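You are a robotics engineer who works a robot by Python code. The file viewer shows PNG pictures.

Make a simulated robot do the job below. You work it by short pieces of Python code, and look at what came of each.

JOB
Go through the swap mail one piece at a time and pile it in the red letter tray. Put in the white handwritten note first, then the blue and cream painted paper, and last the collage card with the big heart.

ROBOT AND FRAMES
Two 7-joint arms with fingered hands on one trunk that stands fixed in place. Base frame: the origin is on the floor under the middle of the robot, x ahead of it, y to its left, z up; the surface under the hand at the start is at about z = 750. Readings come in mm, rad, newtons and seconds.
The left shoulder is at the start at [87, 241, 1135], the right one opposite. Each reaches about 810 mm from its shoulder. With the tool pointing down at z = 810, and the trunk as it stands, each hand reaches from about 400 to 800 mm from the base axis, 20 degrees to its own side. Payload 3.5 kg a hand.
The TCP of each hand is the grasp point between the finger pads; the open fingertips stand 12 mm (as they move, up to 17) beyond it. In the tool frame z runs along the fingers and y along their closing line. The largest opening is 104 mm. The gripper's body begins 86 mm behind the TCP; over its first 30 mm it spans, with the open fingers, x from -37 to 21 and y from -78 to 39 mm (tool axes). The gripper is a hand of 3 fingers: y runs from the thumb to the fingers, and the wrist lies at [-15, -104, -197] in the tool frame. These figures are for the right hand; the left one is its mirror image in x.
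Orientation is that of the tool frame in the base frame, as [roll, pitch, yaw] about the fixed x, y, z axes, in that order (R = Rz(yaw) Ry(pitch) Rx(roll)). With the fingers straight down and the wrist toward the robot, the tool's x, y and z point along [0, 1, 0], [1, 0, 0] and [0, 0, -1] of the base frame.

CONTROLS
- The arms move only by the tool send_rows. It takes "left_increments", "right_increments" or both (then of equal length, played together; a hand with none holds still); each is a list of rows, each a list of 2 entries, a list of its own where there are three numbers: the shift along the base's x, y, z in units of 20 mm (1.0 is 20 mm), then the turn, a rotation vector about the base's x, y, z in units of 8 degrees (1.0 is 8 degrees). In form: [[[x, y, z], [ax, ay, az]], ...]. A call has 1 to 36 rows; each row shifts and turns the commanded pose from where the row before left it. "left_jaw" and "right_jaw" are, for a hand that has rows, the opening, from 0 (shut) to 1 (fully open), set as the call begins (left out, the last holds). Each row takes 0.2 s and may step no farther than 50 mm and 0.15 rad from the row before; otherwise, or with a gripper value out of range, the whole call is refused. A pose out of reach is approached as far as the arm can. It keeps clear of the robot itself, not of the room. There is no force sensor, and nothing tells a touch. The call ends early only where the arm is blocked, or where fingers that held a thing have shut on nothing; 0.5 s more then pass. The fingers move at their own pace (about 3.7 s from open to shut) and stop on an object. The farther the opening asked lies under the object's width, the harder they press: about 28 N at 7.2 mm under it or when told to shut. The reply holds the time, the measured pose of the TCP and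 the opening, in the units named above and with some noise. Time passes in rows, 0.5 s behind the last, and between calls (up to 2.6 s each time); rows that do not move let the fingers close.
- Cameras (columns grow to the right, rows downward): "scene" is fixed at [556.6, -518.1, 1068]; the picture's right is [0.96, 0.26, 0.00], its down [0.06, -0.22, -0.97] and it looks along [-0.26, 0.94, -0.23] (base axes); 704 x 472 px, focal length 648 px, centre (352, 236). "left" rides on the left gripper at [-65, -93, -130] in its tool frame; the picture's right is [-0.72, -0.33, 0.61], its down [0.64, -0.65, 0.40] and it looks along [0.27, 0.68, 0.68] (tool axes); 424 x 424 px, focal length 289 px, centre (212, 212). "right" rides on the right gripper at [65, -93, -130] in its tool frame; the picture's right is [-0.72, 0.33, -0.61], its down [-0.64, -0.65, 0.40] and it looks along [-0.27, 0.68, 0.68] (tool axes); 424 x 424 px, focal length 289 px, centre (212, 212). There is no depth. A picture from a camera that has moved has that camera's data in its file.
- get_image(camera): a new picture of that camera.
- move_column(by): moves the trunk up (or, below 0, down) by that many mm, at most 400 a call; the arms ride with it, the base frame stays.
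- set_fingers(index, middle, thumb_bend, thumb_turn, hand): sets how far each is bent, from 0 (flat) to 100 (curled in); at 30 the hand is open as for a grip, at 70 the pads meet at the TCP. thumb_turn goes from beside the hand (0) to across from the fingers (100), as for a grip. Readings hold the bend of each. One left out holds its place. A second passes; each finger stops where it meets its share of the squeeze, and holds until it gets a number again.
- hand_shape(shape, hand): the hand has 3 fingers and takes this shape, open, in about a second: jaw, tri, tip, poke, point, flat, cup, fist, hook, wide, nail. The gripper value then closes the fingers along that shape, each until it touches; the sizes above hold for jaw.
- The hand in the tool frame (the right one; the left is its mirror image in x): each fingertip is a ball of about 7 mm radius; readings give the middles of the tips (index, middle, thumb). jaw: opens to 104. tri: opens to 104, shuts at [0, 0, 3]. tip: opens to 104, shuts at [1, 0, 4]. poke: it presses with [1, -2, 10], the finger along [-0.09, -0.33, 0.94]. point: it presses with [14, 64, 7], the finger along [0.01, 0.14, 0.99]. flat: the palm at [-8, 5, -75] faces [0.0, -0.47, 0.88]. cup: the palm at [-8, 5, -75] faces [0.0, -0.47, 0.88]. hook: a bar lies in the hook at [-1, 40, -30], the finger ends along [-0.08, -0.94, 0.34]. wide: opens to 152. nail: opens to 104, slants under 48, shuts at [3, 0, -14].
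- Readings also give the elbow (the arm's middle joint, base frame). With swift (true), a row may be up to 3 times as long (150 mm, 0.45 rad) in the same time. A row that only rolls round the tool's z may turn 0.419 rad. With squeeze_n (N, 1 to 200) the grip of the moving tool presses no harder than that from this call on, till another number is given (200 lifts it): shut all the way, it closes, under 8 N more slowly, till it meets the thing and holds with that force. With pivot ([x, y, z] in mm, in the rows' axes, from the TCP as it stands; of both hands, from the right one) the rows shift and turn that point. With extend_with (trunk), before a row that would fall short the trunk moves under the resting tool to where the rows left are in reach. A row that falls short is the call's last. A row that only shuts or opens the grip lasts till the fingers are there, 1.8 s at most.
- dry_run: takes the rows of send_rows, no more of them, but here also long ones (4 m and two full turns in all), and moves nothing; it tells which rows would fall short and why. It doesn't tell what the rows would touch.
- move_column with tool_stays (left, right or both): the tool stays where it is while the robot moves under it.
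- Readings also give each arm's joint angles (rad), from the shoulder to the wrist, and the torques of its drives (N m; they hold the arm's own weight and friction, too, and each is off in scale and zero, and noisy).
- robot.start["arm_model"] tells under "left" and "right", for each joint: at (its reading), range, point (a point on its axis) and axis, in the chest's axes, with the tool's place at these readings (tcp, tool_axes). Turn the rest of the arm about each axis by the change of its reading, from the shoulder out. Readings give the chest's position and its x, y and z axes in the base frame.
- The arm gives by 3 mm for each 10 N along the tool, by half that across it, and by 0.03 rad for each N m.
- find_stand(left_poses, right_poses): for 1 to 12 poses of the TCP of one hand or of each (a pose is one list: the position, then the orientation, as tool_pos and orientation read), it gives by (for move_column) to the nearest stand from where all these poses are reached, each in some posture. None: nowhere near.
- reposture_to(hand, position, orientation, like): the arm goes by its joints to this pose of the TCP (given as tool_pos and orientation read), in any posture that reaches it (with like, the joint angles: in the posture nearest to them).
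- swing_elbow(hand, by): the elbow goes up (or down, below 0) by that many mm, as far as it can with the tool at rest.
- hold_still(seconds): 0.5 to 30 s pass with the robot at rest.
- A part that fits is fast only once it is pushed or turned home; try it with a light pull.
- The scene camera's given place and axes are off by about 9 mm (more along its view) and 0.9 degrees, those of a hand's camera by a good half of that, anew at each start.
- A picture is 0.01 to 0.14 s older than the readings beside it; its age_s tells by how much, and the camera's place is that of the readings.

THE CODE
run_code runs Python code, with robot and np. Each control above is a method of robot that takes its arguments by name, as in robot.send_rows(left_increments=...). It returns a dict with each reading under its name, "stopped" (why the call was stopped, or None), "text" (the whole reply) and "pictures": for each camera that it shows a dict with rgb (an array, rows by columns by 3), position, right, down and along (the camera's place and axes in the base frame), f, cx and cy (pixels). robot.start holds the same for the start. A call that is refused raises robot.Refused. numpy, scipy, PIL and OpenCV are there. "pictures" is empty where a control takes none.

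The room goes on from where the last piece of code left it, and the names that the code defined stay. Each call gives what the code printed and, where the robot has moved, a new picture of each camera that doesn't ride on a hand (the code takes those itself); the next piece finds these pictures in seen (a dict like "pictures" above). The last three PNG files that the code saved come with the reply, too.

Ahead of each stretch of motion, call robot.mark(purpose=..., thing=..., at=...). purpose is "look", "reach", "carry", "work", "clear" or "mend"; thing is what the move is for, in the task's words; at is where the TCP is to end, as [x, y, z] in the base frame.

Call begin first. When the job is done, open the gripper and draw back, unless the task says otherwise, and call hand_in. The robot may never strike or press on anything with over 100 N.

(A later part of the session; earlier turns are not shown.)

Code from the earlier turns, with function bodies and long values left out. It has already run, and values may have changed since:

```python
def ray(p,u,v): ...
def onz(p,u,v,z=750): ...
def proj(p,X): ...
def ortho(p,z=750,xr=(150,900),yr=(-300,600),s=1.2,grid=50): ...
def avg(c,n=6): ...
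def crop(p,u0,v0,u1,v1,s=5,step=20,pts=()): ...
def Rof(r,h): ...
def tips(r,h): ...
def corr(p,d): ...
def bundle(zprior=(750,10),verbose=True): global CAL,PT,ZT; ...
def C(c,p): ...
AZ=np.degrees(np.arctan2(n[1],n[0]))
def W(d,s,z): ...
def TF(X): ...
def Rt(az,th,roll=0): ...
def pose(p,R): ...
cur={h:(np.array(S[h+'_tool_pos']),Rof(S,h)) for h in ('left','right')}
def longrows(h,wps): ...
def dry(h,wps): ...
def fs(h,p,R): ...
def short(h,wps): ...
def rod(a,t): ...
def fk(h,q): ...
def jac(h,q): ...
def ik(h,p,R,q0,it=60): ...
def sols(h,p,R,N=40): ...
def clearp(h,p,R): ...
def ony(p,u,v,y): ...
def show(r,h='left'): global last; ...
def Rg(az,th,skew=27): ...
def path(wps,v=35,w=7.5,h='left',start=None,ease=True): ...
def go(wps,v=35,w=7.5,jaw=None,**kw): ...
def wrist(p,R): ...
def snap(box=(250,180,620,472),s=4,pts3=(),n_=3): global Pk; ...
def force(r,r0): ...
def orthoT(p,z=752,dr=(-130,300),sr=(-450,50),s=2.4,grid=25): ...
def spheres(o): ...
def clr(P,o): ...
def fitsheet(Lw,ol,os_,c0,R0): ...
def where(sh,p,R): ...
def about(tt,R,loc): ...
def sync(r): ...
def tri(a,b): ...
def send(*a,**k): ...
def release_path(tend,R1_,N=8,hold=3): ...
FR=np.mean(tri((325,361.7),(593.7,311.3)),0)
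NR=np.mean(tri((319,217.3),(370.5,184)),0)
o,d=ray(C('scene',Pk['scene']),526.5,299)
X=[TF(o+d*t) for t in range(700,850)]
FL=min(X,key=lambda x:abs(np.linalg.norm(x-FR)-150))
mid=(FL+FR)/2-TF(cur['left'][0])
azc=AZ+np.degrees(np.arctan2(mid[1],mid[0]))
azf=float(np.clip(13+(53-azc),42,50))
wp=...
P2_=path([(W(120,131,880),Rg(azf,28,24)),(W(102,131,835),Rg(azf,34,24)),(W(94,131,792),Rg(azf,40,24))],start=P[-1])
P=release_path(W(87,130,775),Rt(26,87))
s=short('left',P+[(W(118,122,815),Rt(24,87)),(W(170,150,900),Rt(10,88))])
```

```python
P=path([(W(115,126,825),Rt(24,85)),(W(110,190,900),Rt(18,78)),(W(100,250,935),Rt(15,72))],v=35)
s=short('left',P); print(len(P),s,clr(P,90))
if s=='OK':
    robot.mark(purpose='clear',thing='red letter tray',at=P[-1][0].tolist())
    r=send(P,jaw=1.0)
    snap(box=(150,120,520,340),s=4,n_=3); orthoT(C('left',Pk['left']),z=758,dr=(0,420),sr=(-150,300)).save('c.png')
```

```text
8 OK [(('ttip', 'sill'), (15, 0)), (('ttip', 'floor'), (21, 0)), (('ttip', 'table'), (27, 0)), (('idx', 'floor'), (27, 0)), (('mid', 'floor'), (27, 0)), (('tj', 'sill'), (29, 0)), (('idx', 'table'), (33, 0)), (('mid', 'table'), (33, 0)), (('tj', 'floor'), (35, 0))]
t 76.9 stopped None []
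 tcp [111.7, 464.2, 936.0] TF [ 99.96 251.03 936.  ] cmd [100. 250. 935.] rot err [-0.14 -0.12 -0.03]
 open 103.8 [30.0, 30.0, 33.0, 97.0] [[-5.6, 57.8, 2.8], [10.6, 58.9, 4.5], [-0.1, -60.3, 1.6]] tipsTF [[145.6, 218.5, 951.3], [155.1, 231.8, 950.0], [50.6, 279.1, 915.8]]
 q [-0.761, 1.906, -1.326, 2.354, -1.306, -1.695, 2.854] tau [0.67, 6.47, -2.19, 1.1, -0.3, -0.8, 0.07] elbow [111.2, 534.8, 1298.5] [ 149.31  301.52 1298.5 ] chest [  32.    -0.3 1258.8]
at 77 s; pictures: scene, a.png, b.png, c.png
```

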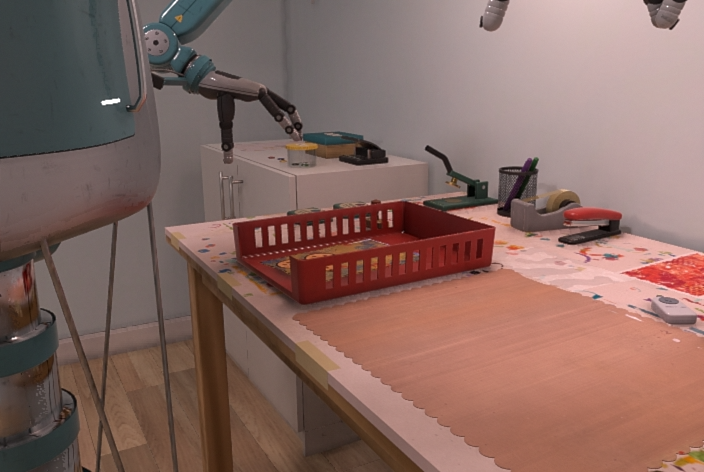

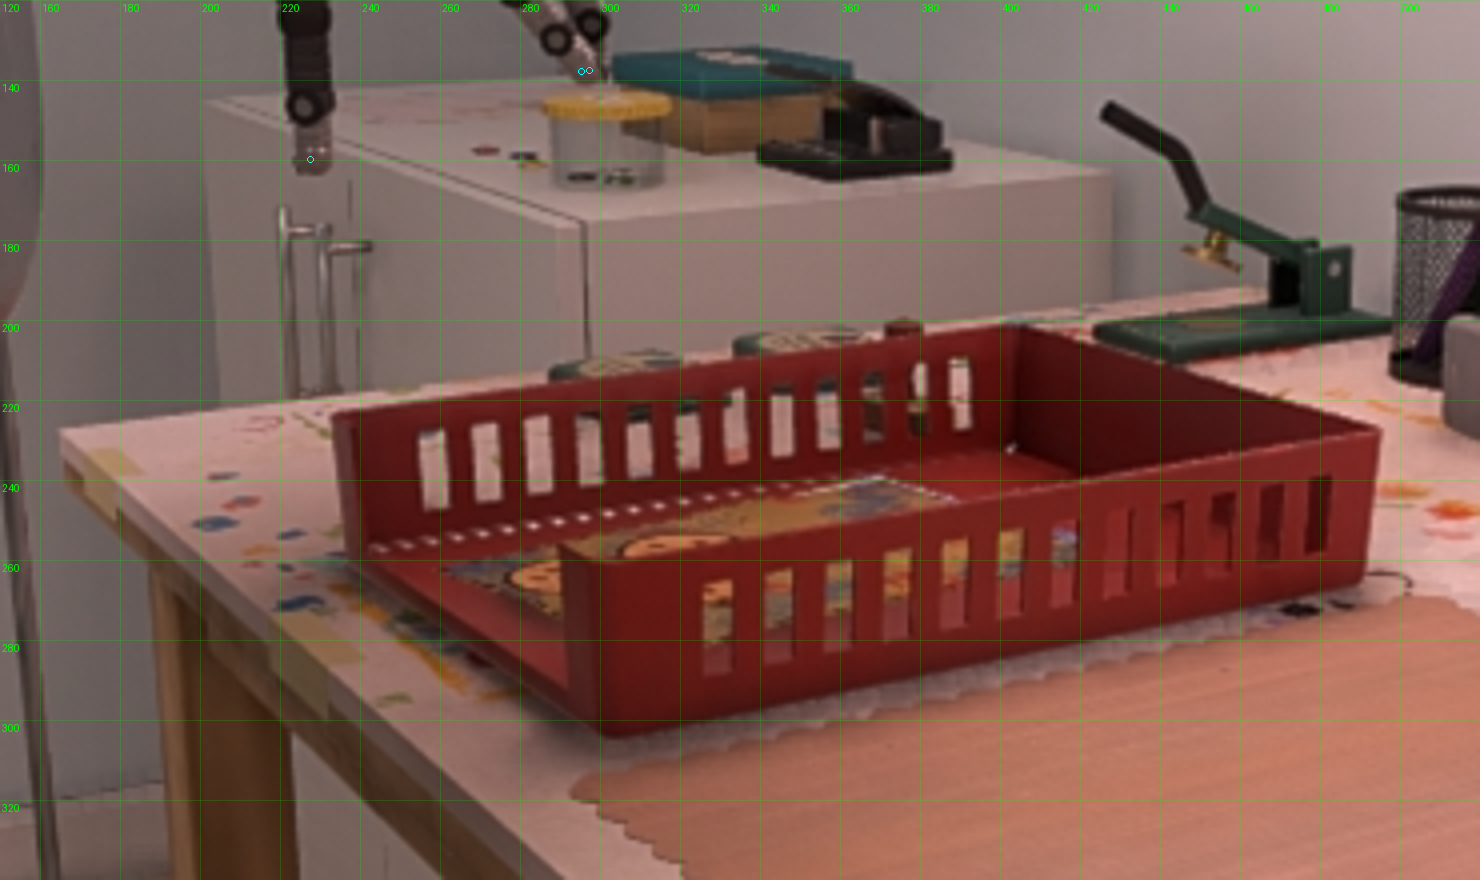

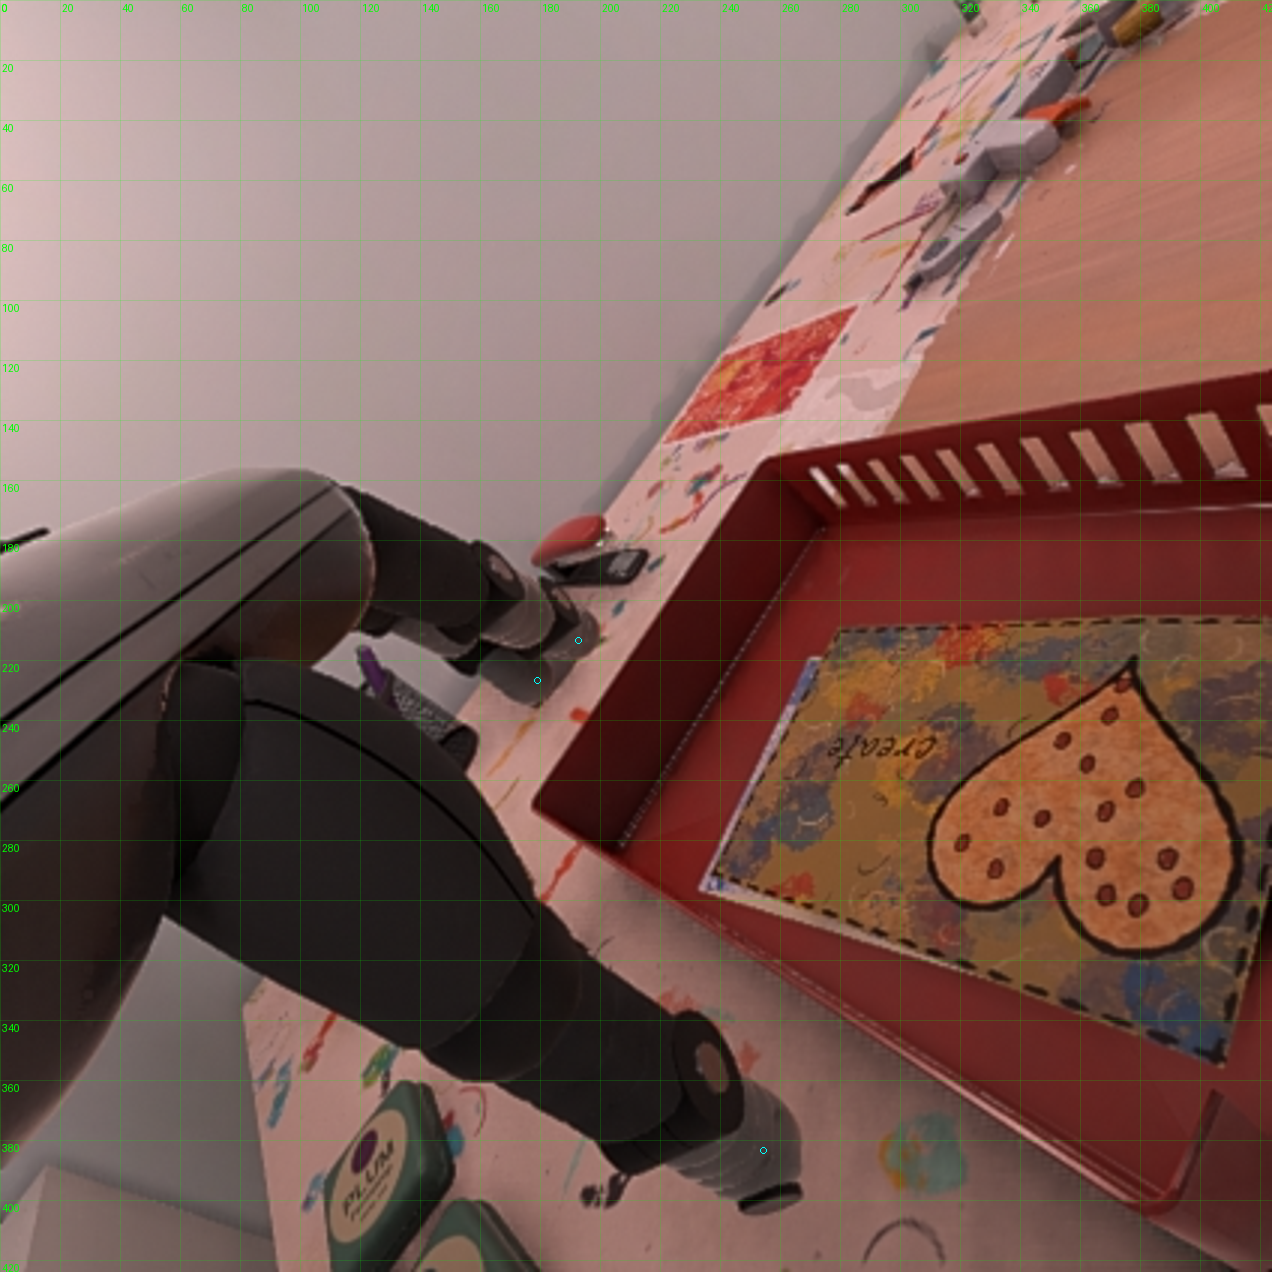

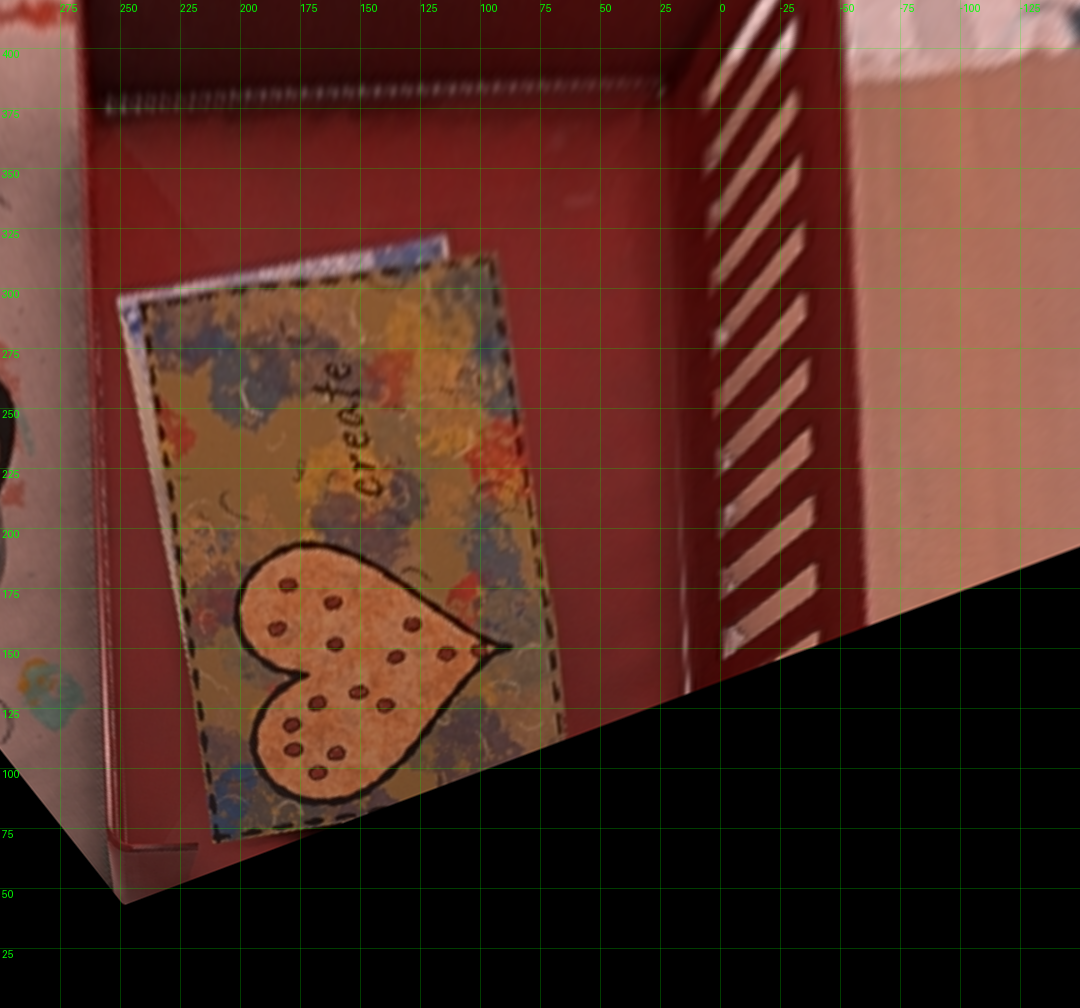

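Request:
hand_in()

```text
Handed in.
```

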